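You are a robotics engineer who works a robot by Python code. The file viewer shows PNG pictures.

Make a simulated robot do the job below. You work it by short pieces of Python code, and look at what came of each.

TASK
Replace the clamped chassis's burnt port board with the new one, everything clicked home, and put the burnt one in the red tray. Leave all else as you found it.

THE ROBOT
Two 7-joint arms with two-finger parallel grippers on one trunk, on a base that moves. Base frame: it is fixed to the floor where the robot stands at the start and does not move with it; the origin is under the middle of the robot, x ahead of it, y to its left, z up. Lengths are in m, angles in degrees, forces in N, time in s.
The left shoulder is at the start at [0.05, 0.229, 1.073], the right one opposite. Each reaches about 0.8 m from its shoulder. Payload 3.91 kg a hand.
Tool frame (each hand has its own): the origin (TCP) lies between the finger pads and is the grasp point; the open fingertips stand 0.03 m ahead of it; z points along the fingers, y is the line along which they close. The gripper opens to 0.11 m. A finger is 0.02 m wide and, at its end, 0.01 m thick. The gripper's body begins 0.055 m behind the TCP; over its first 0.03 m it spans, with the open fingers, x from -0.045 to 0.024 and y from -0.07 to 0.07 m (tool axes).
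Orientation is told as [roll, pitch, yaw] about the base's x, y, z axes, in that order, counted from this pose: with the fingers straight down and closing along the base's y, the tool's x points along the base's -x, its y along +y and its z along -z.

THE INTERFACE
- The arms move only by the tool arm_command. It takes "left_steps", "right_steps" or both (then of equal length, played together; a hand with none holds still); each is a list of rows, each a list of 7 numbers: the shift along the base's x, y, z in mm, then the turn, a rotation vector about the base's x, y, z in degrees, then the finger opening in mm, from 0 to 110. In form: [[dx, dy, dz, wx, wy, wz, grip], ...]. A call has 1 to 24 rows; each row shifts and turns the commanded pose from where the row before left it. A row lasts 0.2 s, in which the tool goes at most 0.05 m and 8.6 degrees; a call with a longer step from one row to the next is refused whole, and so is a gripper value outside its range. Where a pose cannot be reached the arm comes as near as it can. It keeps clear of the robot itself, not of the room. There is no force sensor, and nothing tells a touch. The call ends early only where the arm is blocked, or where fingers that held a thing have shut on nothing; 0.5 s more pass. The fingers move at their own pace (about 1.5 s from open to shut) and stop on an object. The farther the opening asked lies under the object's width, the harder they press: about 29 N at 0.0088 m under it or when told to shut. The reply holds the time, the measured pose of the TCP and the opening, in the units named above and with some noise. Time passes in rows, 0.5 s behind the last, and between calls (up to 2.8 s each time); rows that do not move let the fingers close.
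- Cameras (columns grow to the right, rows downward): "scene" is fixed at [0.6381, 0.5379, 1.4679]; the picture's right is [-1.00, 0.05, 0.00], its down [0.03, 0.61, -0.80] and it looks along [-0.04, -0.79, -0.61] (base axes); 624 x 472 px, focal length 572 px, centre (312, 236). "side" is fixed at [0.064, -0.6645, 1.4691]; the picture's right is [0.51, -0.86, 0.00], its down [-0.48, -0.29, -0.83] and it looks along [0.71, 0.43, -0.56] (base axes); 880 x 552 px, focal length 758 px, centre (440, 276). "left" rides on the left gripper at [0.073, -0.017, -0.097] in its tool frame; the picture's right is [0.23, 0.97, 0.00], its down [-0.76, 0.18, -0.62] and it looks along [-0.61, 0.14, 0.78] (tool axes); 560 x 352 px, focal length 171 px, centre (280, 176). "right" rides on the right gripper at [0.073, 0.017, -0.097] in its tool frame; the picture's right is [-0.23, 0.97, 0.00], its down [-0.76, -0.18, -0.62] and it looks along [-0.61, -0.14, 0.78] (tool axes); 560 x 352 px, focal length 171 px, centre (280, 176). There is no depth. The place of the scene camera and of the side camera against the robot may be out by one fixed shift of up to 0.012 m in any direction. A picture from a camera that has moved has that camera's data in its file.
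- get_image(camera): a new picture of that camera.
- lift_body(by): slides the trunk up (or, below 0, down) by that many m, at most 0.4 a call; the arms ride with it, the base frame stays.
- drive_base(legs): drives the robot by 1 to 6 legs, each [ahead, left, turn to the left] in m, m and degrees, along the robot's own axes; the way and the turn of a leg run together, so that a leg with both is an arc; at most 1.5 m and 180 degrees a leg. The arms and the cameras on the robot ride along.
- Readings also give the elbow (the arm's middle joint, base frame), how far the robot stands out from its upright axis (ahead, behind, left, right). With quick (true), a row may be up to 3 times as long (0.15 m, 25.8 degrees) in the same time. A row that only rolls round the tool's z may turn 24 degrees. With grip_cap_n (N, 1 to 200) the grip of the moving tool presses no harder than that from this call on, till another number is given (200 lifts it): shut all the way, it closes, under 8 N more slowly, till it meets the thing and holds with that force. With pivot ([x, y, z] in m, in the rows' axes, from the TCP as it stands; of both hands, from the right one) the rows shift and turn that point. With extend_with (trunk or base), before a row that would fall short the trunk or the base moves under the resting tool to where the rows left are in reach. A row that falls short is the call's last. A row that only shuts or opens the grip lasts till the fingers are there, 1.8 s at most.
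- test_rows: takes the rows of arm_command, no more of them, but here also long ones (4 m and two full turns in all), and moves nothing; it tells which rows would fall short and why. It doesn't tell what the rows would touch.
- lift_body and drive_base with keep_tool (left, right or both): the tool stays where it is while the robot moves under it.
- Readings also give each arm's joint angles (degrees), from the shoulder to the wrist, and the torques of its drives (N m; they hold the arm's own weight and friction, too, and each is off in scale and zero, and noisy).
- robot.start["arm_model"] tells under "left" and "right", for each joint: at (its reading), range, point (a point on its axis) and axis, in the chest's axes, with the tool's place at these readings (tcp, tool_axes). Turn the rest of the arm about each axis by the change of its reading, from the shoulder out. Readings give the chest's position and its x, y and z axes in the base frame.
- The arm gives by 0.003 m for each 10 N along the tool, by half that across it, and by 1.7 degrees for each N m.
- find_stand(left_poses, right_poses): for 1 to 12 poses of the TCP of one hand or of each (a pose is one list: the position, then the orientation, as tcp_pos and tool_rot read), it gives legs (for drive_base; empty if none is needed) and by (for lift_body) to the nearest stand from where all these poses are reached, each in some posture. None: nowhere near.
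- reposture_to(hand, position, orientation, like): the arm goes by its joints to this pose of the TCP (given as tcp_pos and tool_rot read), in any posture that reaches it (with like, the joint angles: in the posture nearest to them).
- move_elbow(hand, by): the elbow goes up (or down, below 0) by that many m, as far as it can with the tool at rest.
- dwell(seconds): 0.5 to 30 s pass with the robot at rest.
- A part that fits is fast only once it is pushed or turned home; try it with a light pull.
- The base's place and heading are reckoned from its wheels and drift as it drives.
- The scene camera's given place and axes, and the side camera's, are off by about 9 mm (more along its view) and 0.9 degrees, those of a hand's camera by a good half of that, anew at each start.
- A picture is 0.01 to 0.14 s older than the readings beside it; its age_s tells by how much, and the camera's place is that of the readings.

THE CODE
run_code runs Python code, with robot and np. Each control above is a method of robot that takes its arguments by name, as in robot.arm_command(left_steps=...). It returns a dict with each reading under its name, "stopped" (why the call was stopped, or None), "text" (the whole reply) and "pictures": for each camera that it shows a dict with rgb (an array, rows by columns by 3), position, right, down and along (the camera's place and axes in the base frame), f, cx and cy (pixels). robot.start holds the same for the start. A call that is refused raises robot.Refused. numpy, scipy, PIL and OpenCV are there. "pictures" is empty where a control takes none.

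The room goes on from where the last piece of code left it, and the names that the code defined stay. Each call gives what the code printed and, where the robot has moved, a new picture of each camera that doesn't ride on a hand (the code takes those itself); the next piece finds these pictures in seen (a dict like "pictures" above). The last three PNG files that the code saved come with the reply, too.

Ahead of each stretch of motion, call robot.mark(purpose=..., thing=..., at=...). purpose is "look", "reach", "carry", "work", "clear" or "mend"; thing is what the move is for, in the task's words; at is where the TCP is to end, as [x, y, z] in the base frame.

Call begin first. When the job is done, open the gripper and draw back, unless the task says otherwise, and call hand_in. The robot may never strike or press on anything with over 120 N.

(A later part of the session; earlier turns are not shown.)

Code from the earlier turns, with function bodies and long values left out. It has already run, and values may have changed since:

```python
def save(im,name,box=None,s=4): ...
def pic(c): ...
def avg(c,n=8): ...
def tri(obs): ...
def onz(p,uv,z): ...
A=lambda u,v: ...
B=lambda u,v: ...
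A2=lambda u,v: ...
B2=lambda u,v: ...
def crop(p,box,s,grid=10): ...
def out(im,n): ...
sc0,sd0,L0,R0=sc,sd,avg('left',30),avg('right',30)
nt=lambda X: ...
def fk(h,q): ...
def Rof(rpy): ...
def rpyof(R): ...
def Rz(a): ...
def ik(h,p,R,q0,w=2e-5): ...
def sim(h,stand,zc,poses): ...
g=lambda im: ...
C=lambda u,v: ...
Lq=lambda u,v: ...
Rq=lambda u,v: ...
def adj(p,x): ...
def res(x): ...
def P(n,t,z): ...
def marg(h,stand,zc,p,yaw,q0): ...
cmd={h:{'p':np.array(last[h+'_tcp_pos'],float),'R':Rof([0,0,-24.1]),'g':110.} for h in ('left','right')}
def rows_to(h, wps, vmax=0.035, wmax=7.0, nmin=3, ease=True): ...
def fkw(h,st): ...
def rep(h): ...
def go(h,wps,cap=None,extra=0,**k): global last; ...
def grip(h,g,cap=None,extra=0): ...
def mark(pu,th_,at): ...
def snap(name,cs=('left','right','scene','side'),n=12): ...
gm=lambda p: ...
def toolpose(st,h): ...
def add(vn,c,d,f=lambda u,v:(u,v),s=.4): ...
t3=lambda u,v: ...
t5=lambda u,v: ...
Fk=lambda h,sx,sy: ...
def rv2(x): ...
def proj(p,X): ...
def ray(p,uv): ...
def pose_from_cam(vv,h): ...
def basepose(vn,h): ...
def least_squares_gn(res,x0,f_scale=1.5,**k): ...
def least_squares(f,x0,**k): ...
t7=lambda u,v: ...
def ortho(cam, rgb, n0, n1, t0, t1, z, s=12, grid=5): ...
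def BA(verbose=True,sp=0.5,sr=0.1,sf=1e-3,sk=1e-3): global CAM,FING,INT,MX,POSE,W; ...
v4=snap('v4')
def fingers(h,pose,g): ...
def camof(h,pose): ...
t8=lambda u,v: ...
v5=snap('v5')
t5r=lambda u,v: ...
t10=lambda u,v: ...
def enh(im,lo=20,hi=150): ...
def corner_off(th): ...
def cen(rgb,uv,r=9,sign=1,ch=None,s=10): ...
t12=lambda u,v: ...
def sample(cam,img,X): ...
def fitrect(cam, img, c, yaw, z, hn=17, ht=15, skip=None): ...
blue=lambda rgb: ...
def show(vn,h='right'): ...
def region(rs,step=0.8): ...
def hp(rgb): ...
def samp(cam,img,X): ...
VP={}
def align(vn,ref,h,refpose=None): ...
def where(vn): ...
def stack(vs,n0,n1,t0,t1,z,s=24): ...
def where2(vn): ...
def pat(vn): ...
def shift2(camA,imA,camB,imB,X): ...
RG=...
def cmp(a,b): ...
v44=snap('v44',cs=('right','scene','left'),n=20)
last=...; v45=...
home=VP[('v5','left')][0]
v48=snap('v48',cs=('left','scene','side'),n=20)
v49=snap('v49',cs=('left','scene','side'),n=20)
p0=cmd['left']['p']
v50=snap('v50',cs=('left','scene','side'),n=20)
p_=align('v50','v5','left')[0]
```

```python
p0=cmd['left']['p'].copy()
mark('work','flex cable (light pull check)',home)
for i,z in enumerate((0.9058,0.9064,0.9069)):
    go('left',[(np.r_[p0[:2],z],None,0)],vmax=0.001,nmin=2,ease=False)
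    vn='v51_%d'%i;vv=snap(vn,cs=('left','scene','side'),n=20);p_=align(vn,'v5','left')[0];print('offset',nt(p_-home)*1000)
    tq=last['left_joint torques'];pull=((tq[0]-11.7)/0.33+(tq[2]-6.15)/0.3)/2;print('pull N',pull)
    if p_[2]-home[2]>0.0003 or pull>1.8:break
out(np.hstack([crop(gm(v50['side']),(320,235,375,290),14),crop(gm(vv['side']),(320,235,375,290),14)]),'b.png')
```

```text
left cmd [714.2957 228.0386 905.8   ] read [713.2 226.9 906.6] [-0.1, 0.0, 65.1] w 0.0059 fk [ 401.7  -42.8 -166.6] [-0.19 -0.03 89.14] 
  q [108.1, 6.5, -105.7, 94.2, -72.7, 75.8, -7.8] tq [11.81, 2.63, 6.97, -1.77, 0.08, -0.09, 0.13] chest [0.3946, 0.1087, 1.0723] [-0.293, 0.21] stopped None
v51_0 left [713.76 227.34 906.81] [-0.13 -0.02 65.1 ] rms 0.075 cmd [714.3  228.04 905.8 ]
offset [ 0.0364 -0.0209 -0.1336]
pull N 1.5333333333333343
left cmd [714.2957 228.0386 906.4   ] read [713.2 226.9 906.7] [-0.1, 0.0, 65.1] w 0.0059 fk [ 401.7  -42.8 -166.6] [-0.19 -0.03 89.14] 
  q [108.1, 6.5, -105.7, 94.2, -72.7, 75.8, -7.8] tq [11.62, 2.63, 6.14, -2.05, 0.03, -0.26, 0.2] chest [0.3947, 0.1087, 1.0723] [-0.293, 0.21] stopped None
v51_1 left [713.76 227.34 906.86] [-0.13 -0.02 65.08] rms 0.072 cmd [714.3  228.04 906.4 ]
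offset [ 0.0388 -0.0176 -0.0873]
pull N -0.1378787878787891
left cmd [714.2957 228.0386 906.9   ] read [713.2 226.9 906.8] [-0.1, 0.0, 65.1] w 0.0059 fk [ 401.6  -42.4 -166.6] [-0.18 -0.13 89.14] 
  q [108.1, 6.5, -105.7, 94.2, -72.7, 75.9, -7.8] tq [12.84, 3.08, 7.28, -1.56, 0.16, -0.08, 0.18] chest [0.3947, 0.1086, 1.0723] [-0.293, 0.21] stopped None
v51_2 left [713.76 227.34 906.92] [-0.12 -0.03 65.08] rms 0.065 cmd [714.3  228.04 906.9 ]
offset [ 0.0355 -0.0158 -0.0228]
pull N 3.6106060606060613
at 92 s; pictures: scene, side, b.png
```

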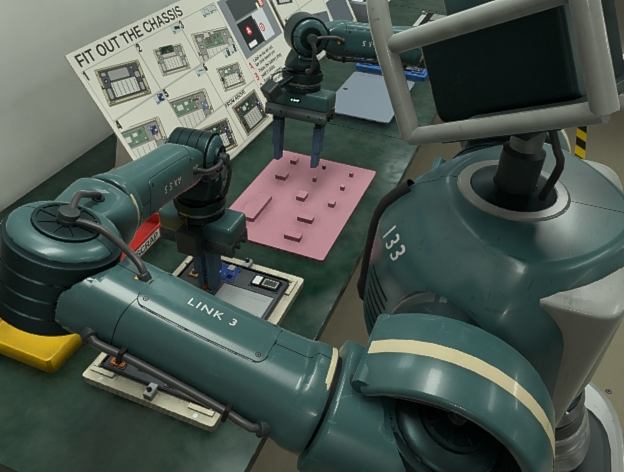

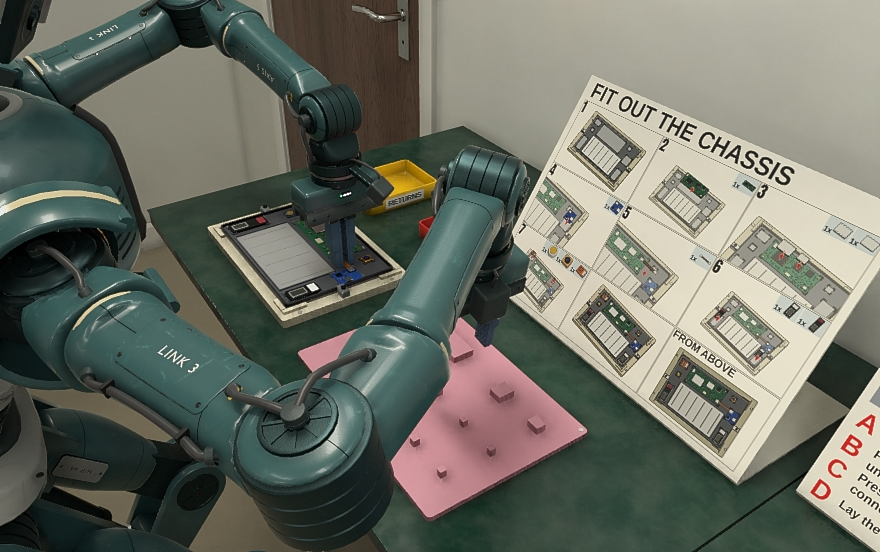

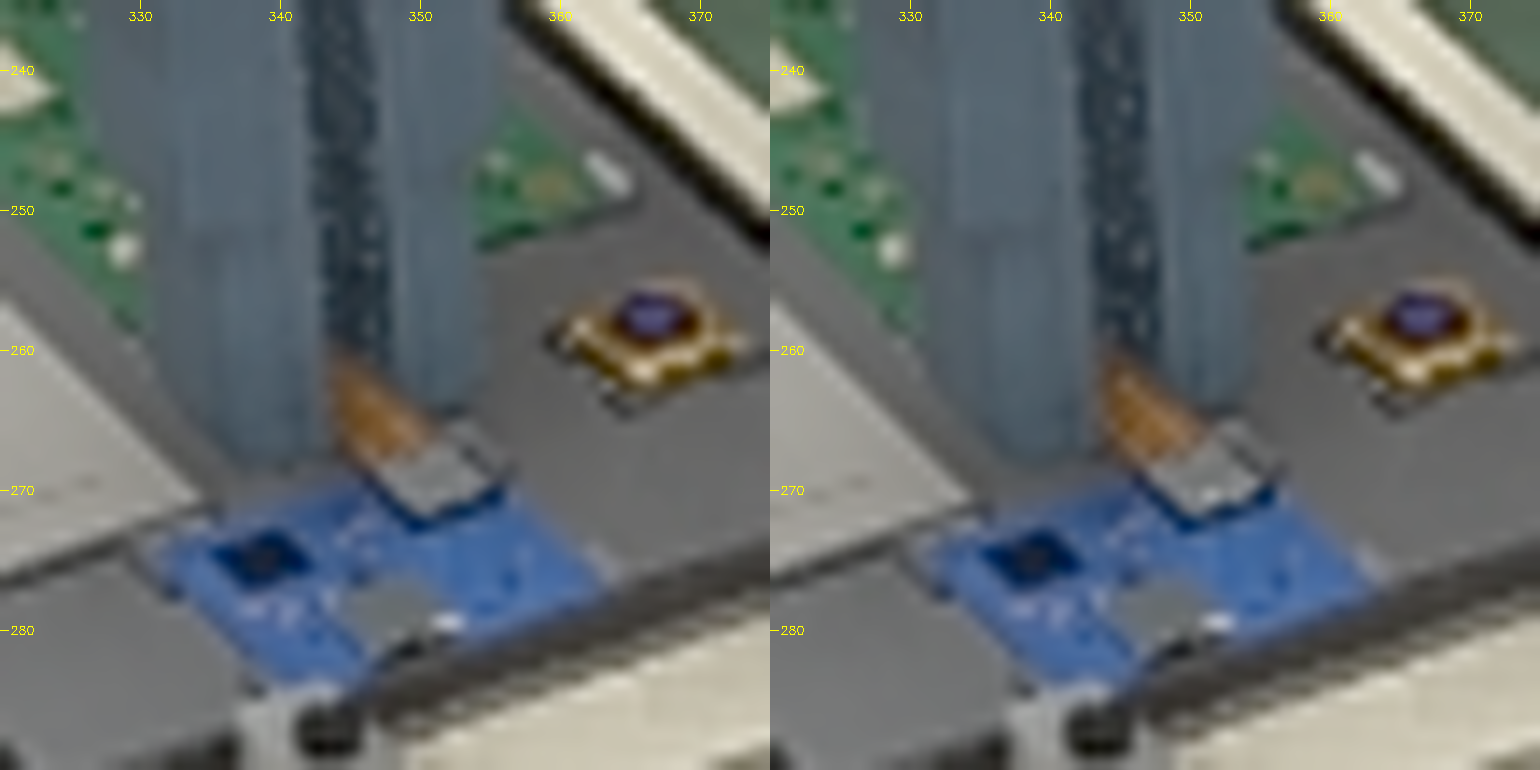

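```python
endp=P(0.70,0.42,1.03)
mark('clear','flex cable',endp)
grip('left',16)
v52=snap('v52',cs=('left','scene','side'),n=20);p_=align('v52','v5','left')[0];print('offset',nt(p_-home)*1000)
RP=region([(708,719.5,197.5,209.5,879.9)],.4)
print('plug hand',shift2(camof('left',VP[('v4','left')]),v4['left']['rgb'],camof('left',VP[('v52','left')]),v52['left']['rgb'],RP),'side',shift2(CAM['side'],v4['side']['rgb'],CAM['side'],v52['side']['rgb'],RP))
out(np.hstack([crop(v4['left'],(255,70,345,185),9,10),crop(v52['left'],(255,70,345,185),9,10)]),'a.png')
```

```text
left cmd [714.2957 228.0386 906.9   ] read [713.8 227.  907.8] [-0.1, 0.0, 65.1] w 0.0161 fk [ 401.4  -42.6 -165.5] [-0.18 -0.12 89.14] 
  q [108.2, 6.5, -105.6, 94.2, -72.6, 76.0, -7.8] tq [11.68, 2.27, 6.09, -2.02, 0.04, -0.2, 0.18] chest [0.3947, 0.1087, 1.0724] [-0.293, 0.21] stopped None
v52 left [713.81 227.36 908.13] [-0.11  0.01 65.08] rms 0.169 cmd [714.3  228.04 906.9 ]
offset [0.0918 0.0003 1.1855]
plug hand [0.064 0.122] side [0.572 0.736]
at 93 s; pictures: scene, side, a.png
```

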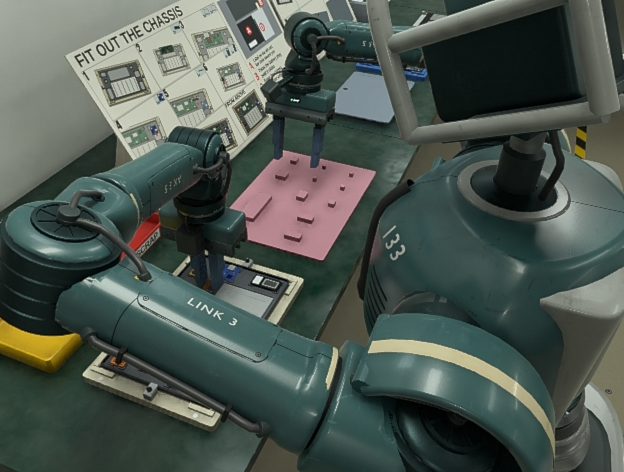

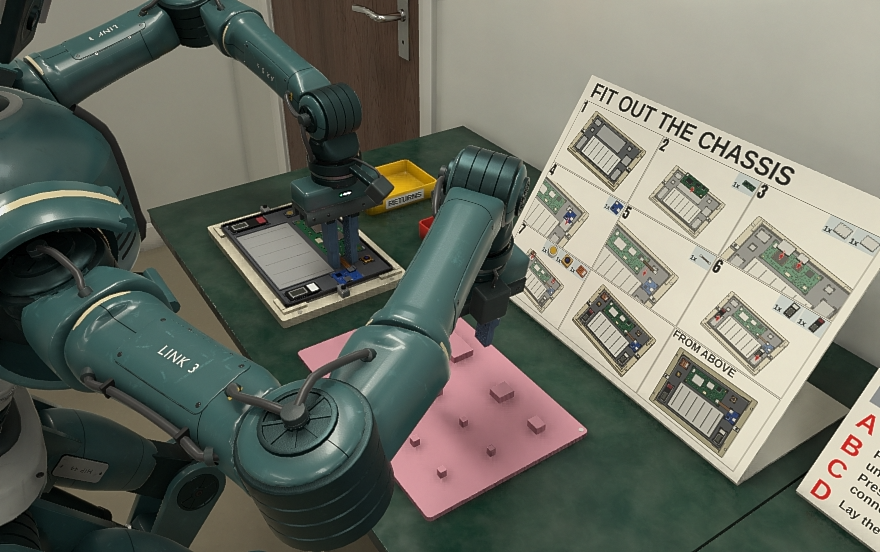

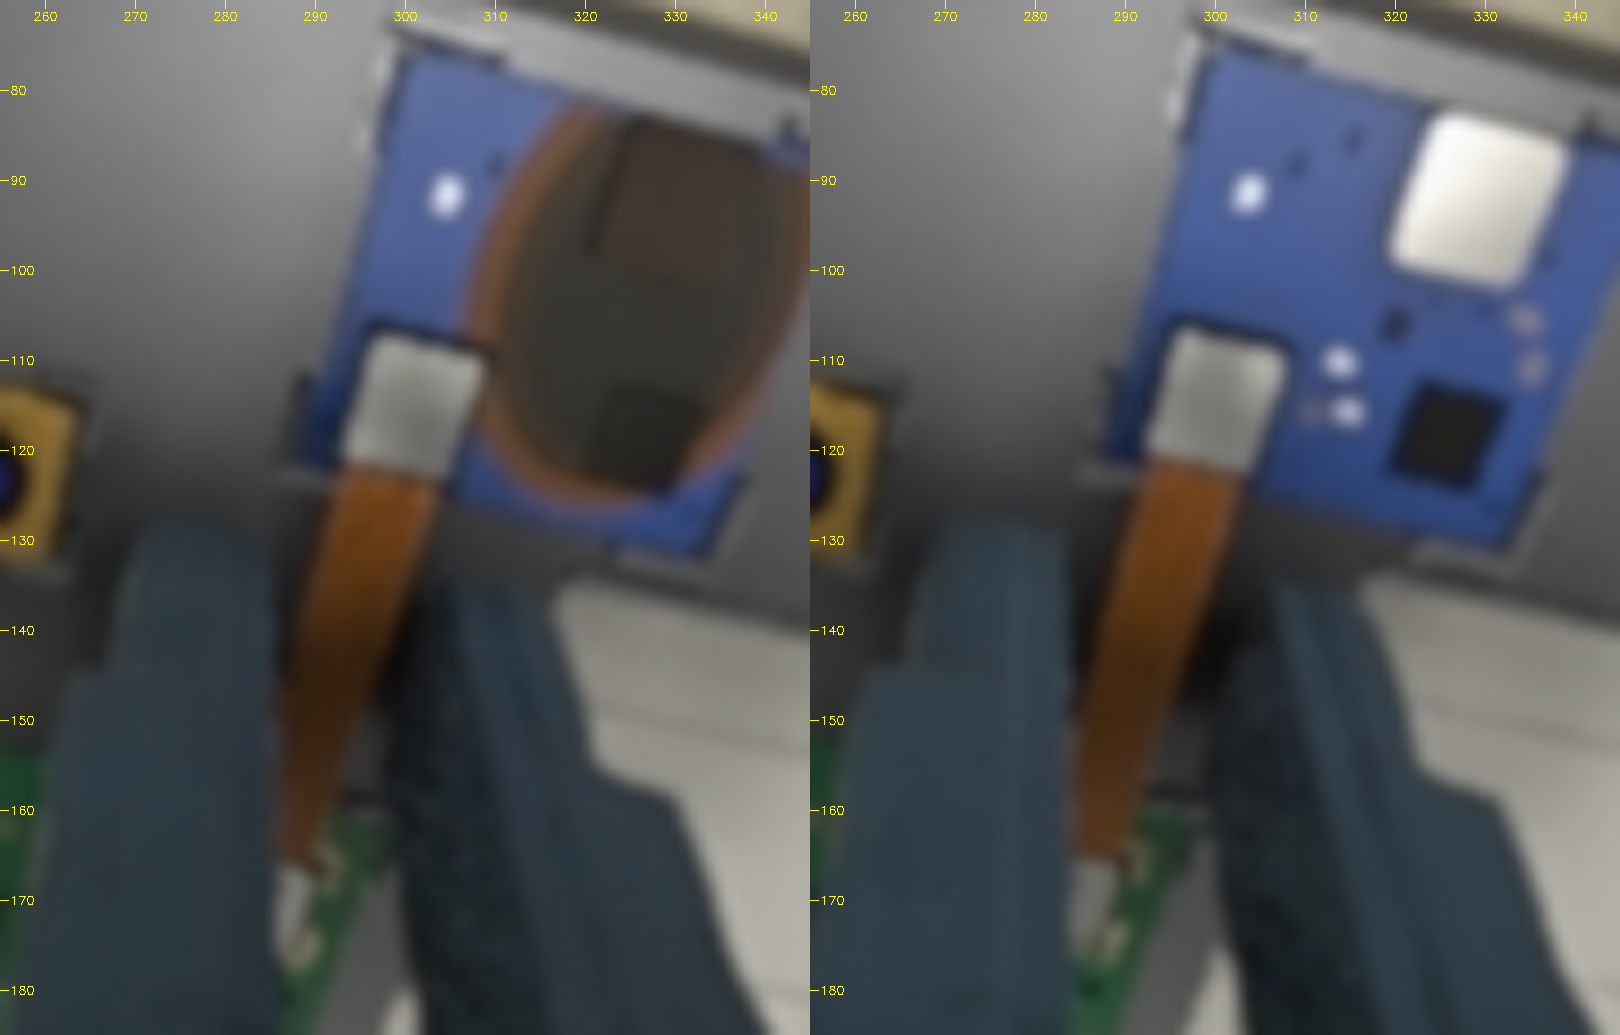

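```python
endp=P(0.70,0.45,1.04)
mark('clear','flex cable',endp)
rl,nl=rows_to('left',[(P(0.7143,0.228,0.945),None,16),(P(0.712,0.26,0.99),None,80),(endp,None,80)],vmax=0.03)
rr,nr=rows_to('right',[(P(0.70,-0.10,1.0),None,80)],nmin=len(rl))
t=robot.test_rows(left_steps=rl);print(t['text'])
if 'every row' in t['text']:
    last=robot.arm_command(left_steps=rl);cmd['left']=nl;rep('left');rep('right')
v53=snap('v53',n=20)
RM=region([(708,719.5,246,259,879.9)],.4);RB=region([(707,720,214,240,879.9)],.4)
for c,im in(('side',sd0),('scene',sc0)):
    print(c,{k:shift2(CAM[c],im['rgb'],CAM[c],v53[c]['rgb'],X).tolist() for k,X in {'plugM':RM,'plugP':RP,'cam':RG['cam']}.items()})
print('board',shift2(CAM['scene'],v44['scene']['rgb'],CAM['scene'],v53['scene']['rgb'],RG['chip']),shift2(CAM['side'],v45['side']['rgb'],CAM['side'],v53['side']['rgb'],RG['chip']))
out(np.vstack([np.hstack([crop(sc0,(185,250,255,305),11),crop(v53['scene'],(185,250,255,305),11)]),np.hstack([crop(sd0,(315,240,385,295),11),crop(v53['side'],(315,240,385,295),11)])]),'a.png')
out(np.hstack([crop(sc0,(0,130,390,440),2,0),crop(v53['scene'],(0,130,390,440),2,0)]),'b.png')
```

```text
every row is in reach
left cmd [ 700.  450. 1040.] read [ 699.3  449.4 1039.9] [-0.4, 0.2, 65.1] w 0.08 fk [391.1 180.  -33.9] [-0.46  0.19 89.12] 
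  q [121.9, 46.7, -98.8, 111.4, -64.8, 95.4, -26.6] tq [9.92, -0.4, 5.93, -2.67, 0.08, -0.07, 0.2] chest [0.3934, 0.1089, 1.0743] [-0.293, 0.21] stopped None
right cmd [700. -70. 955.] read [700.5 -69.6 956.7] [-0.2, 9.9, -115.0] w 0.0599 fk [ 384.3 -339.8 -118.1] [ -0.15   9.89 -91.01] 
  q [103.2, 78.0, -91.7, 113.0, -75.0, 93.4, -52.6] tq [7.74, -2.37, 5.08, -1.0, 0.11, -0.13, 0.01] chest [0.3934, 0.1089, 1.0743] [-0.293, 0.21] stopped None
side {'plugM': [0.166, -0.003], 'plugP': [0.327, 0.826], 'cam': [0.07, 0.043]}
scene {'plugM': [-0.014, -0.031], 'plugP': [0.282, 0.171], 'cam': [0.055, -0.022]}
board [-0.074  0.354] [-0.104 -0.19 ]
at 96 s; pictures: scene, side, a.png, b.png
```

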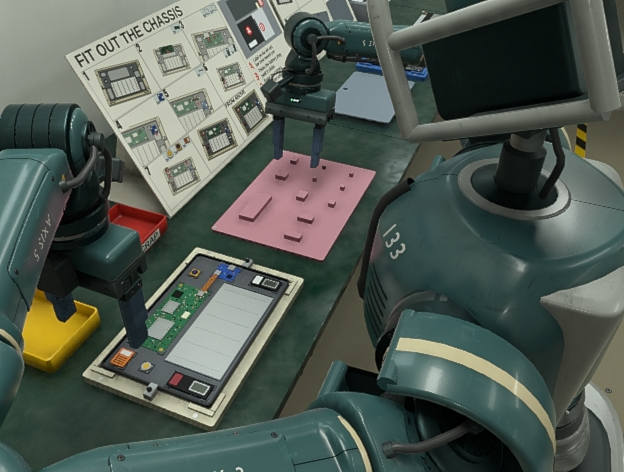

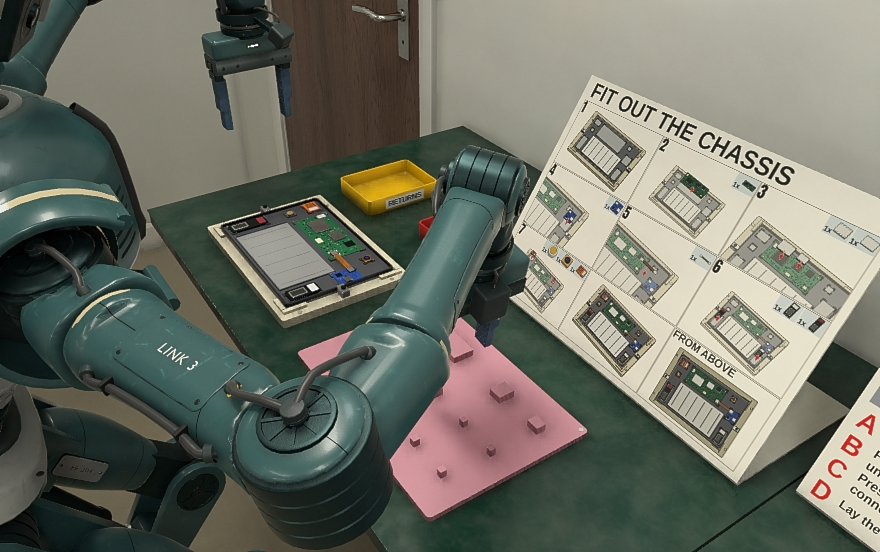

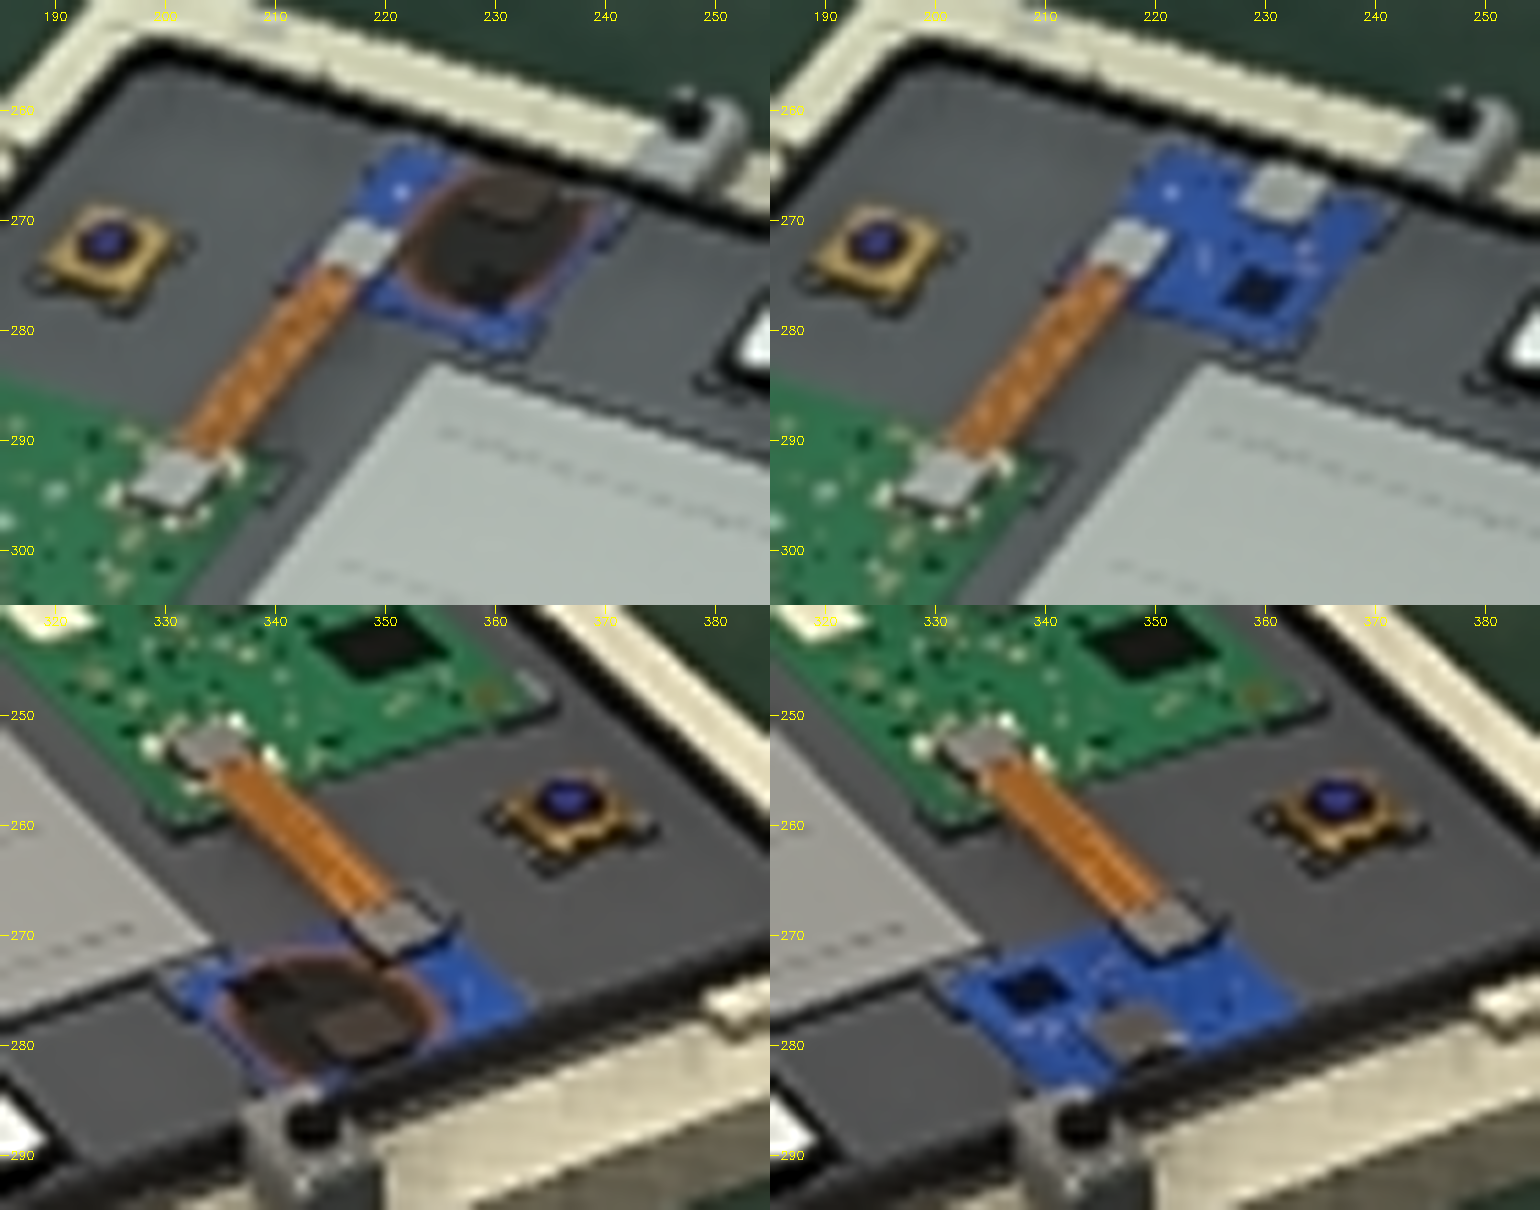

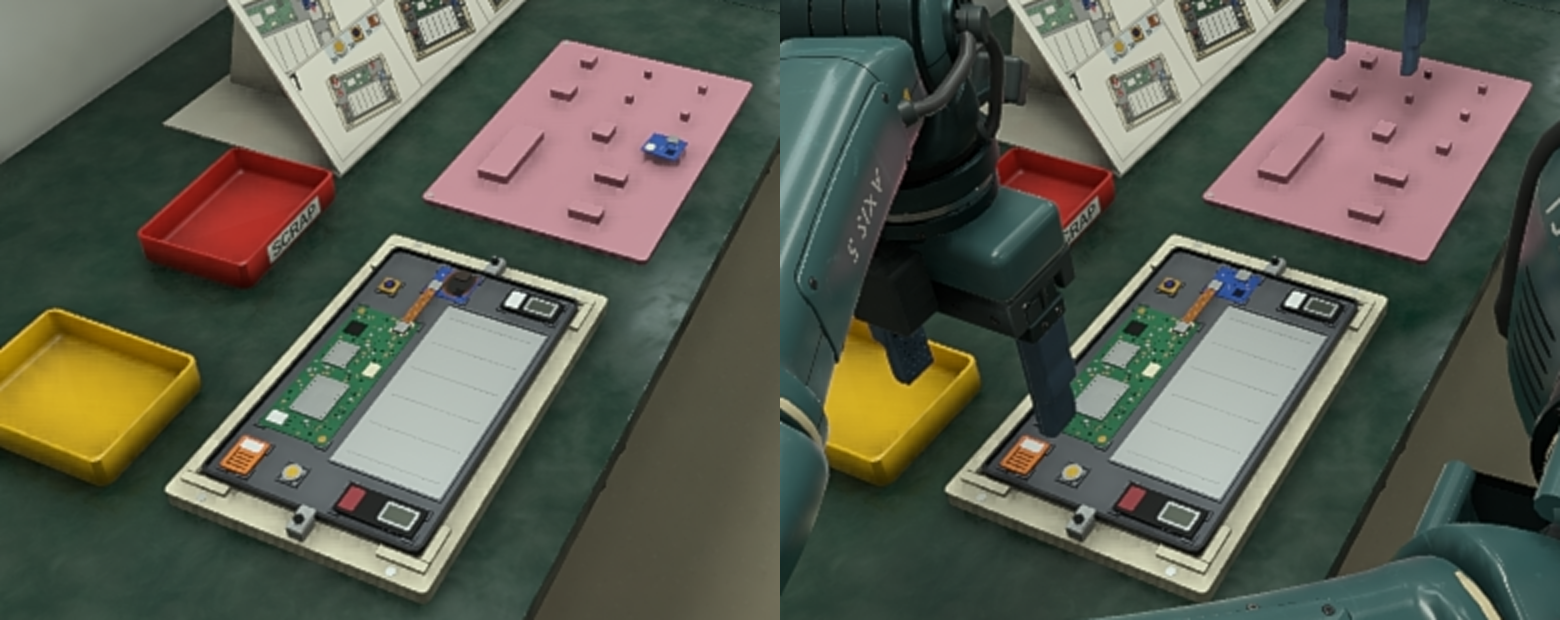

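```python
out(np.vstack([crop(v53['right'],(0,0,560,240),2,0),crop(v53['left'],(0,0,560,240),2,0),crop(v52['left'],(0,0,560,240),2,0)]),'a.png')
out(np.hstack([crop(v44['scene'],(55,190,185,285),5,0),crop(sc0,(55,190,185,285),5,0)]),'b.png')
```

```text
at 96 s; pictures: a.png, b.png
```

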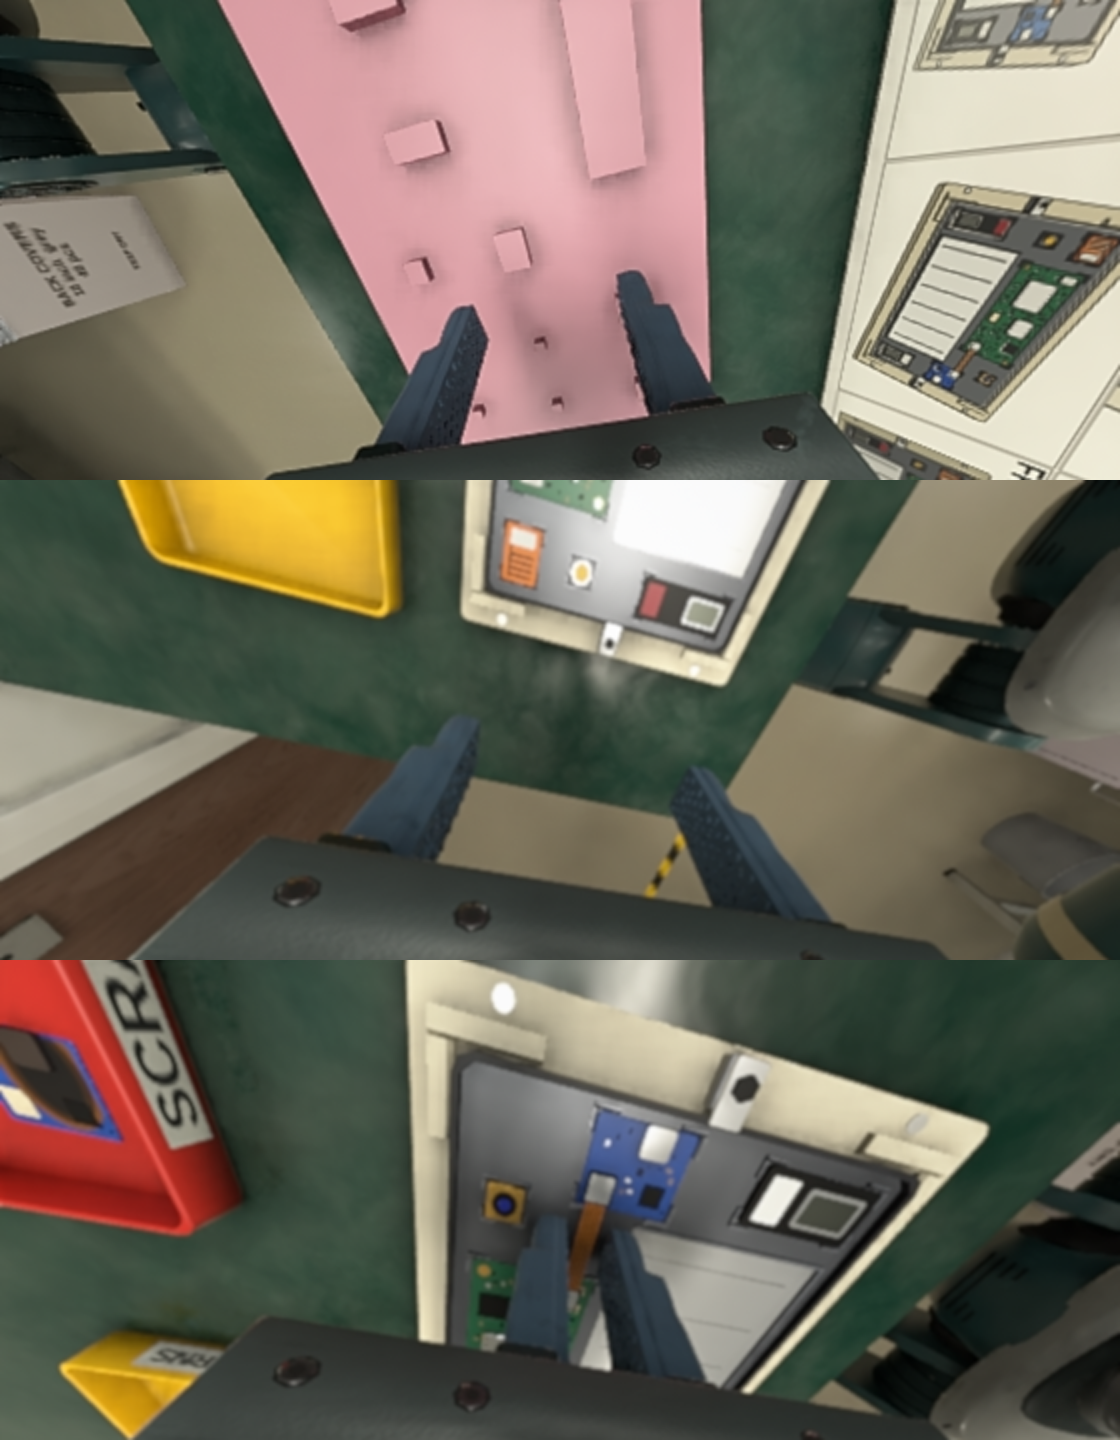

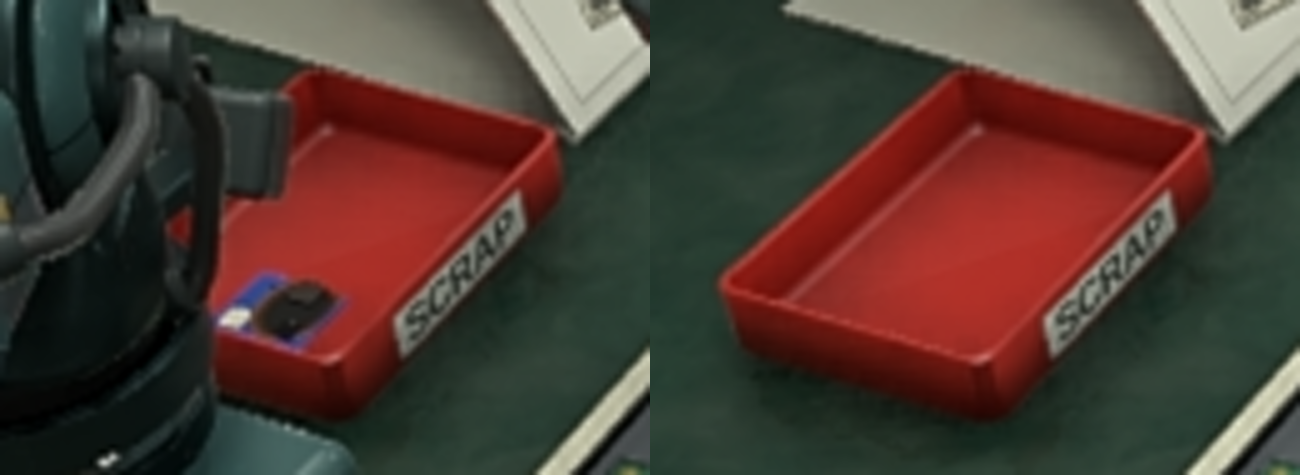

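Request:
hand_in()

```text
Handed in.
```

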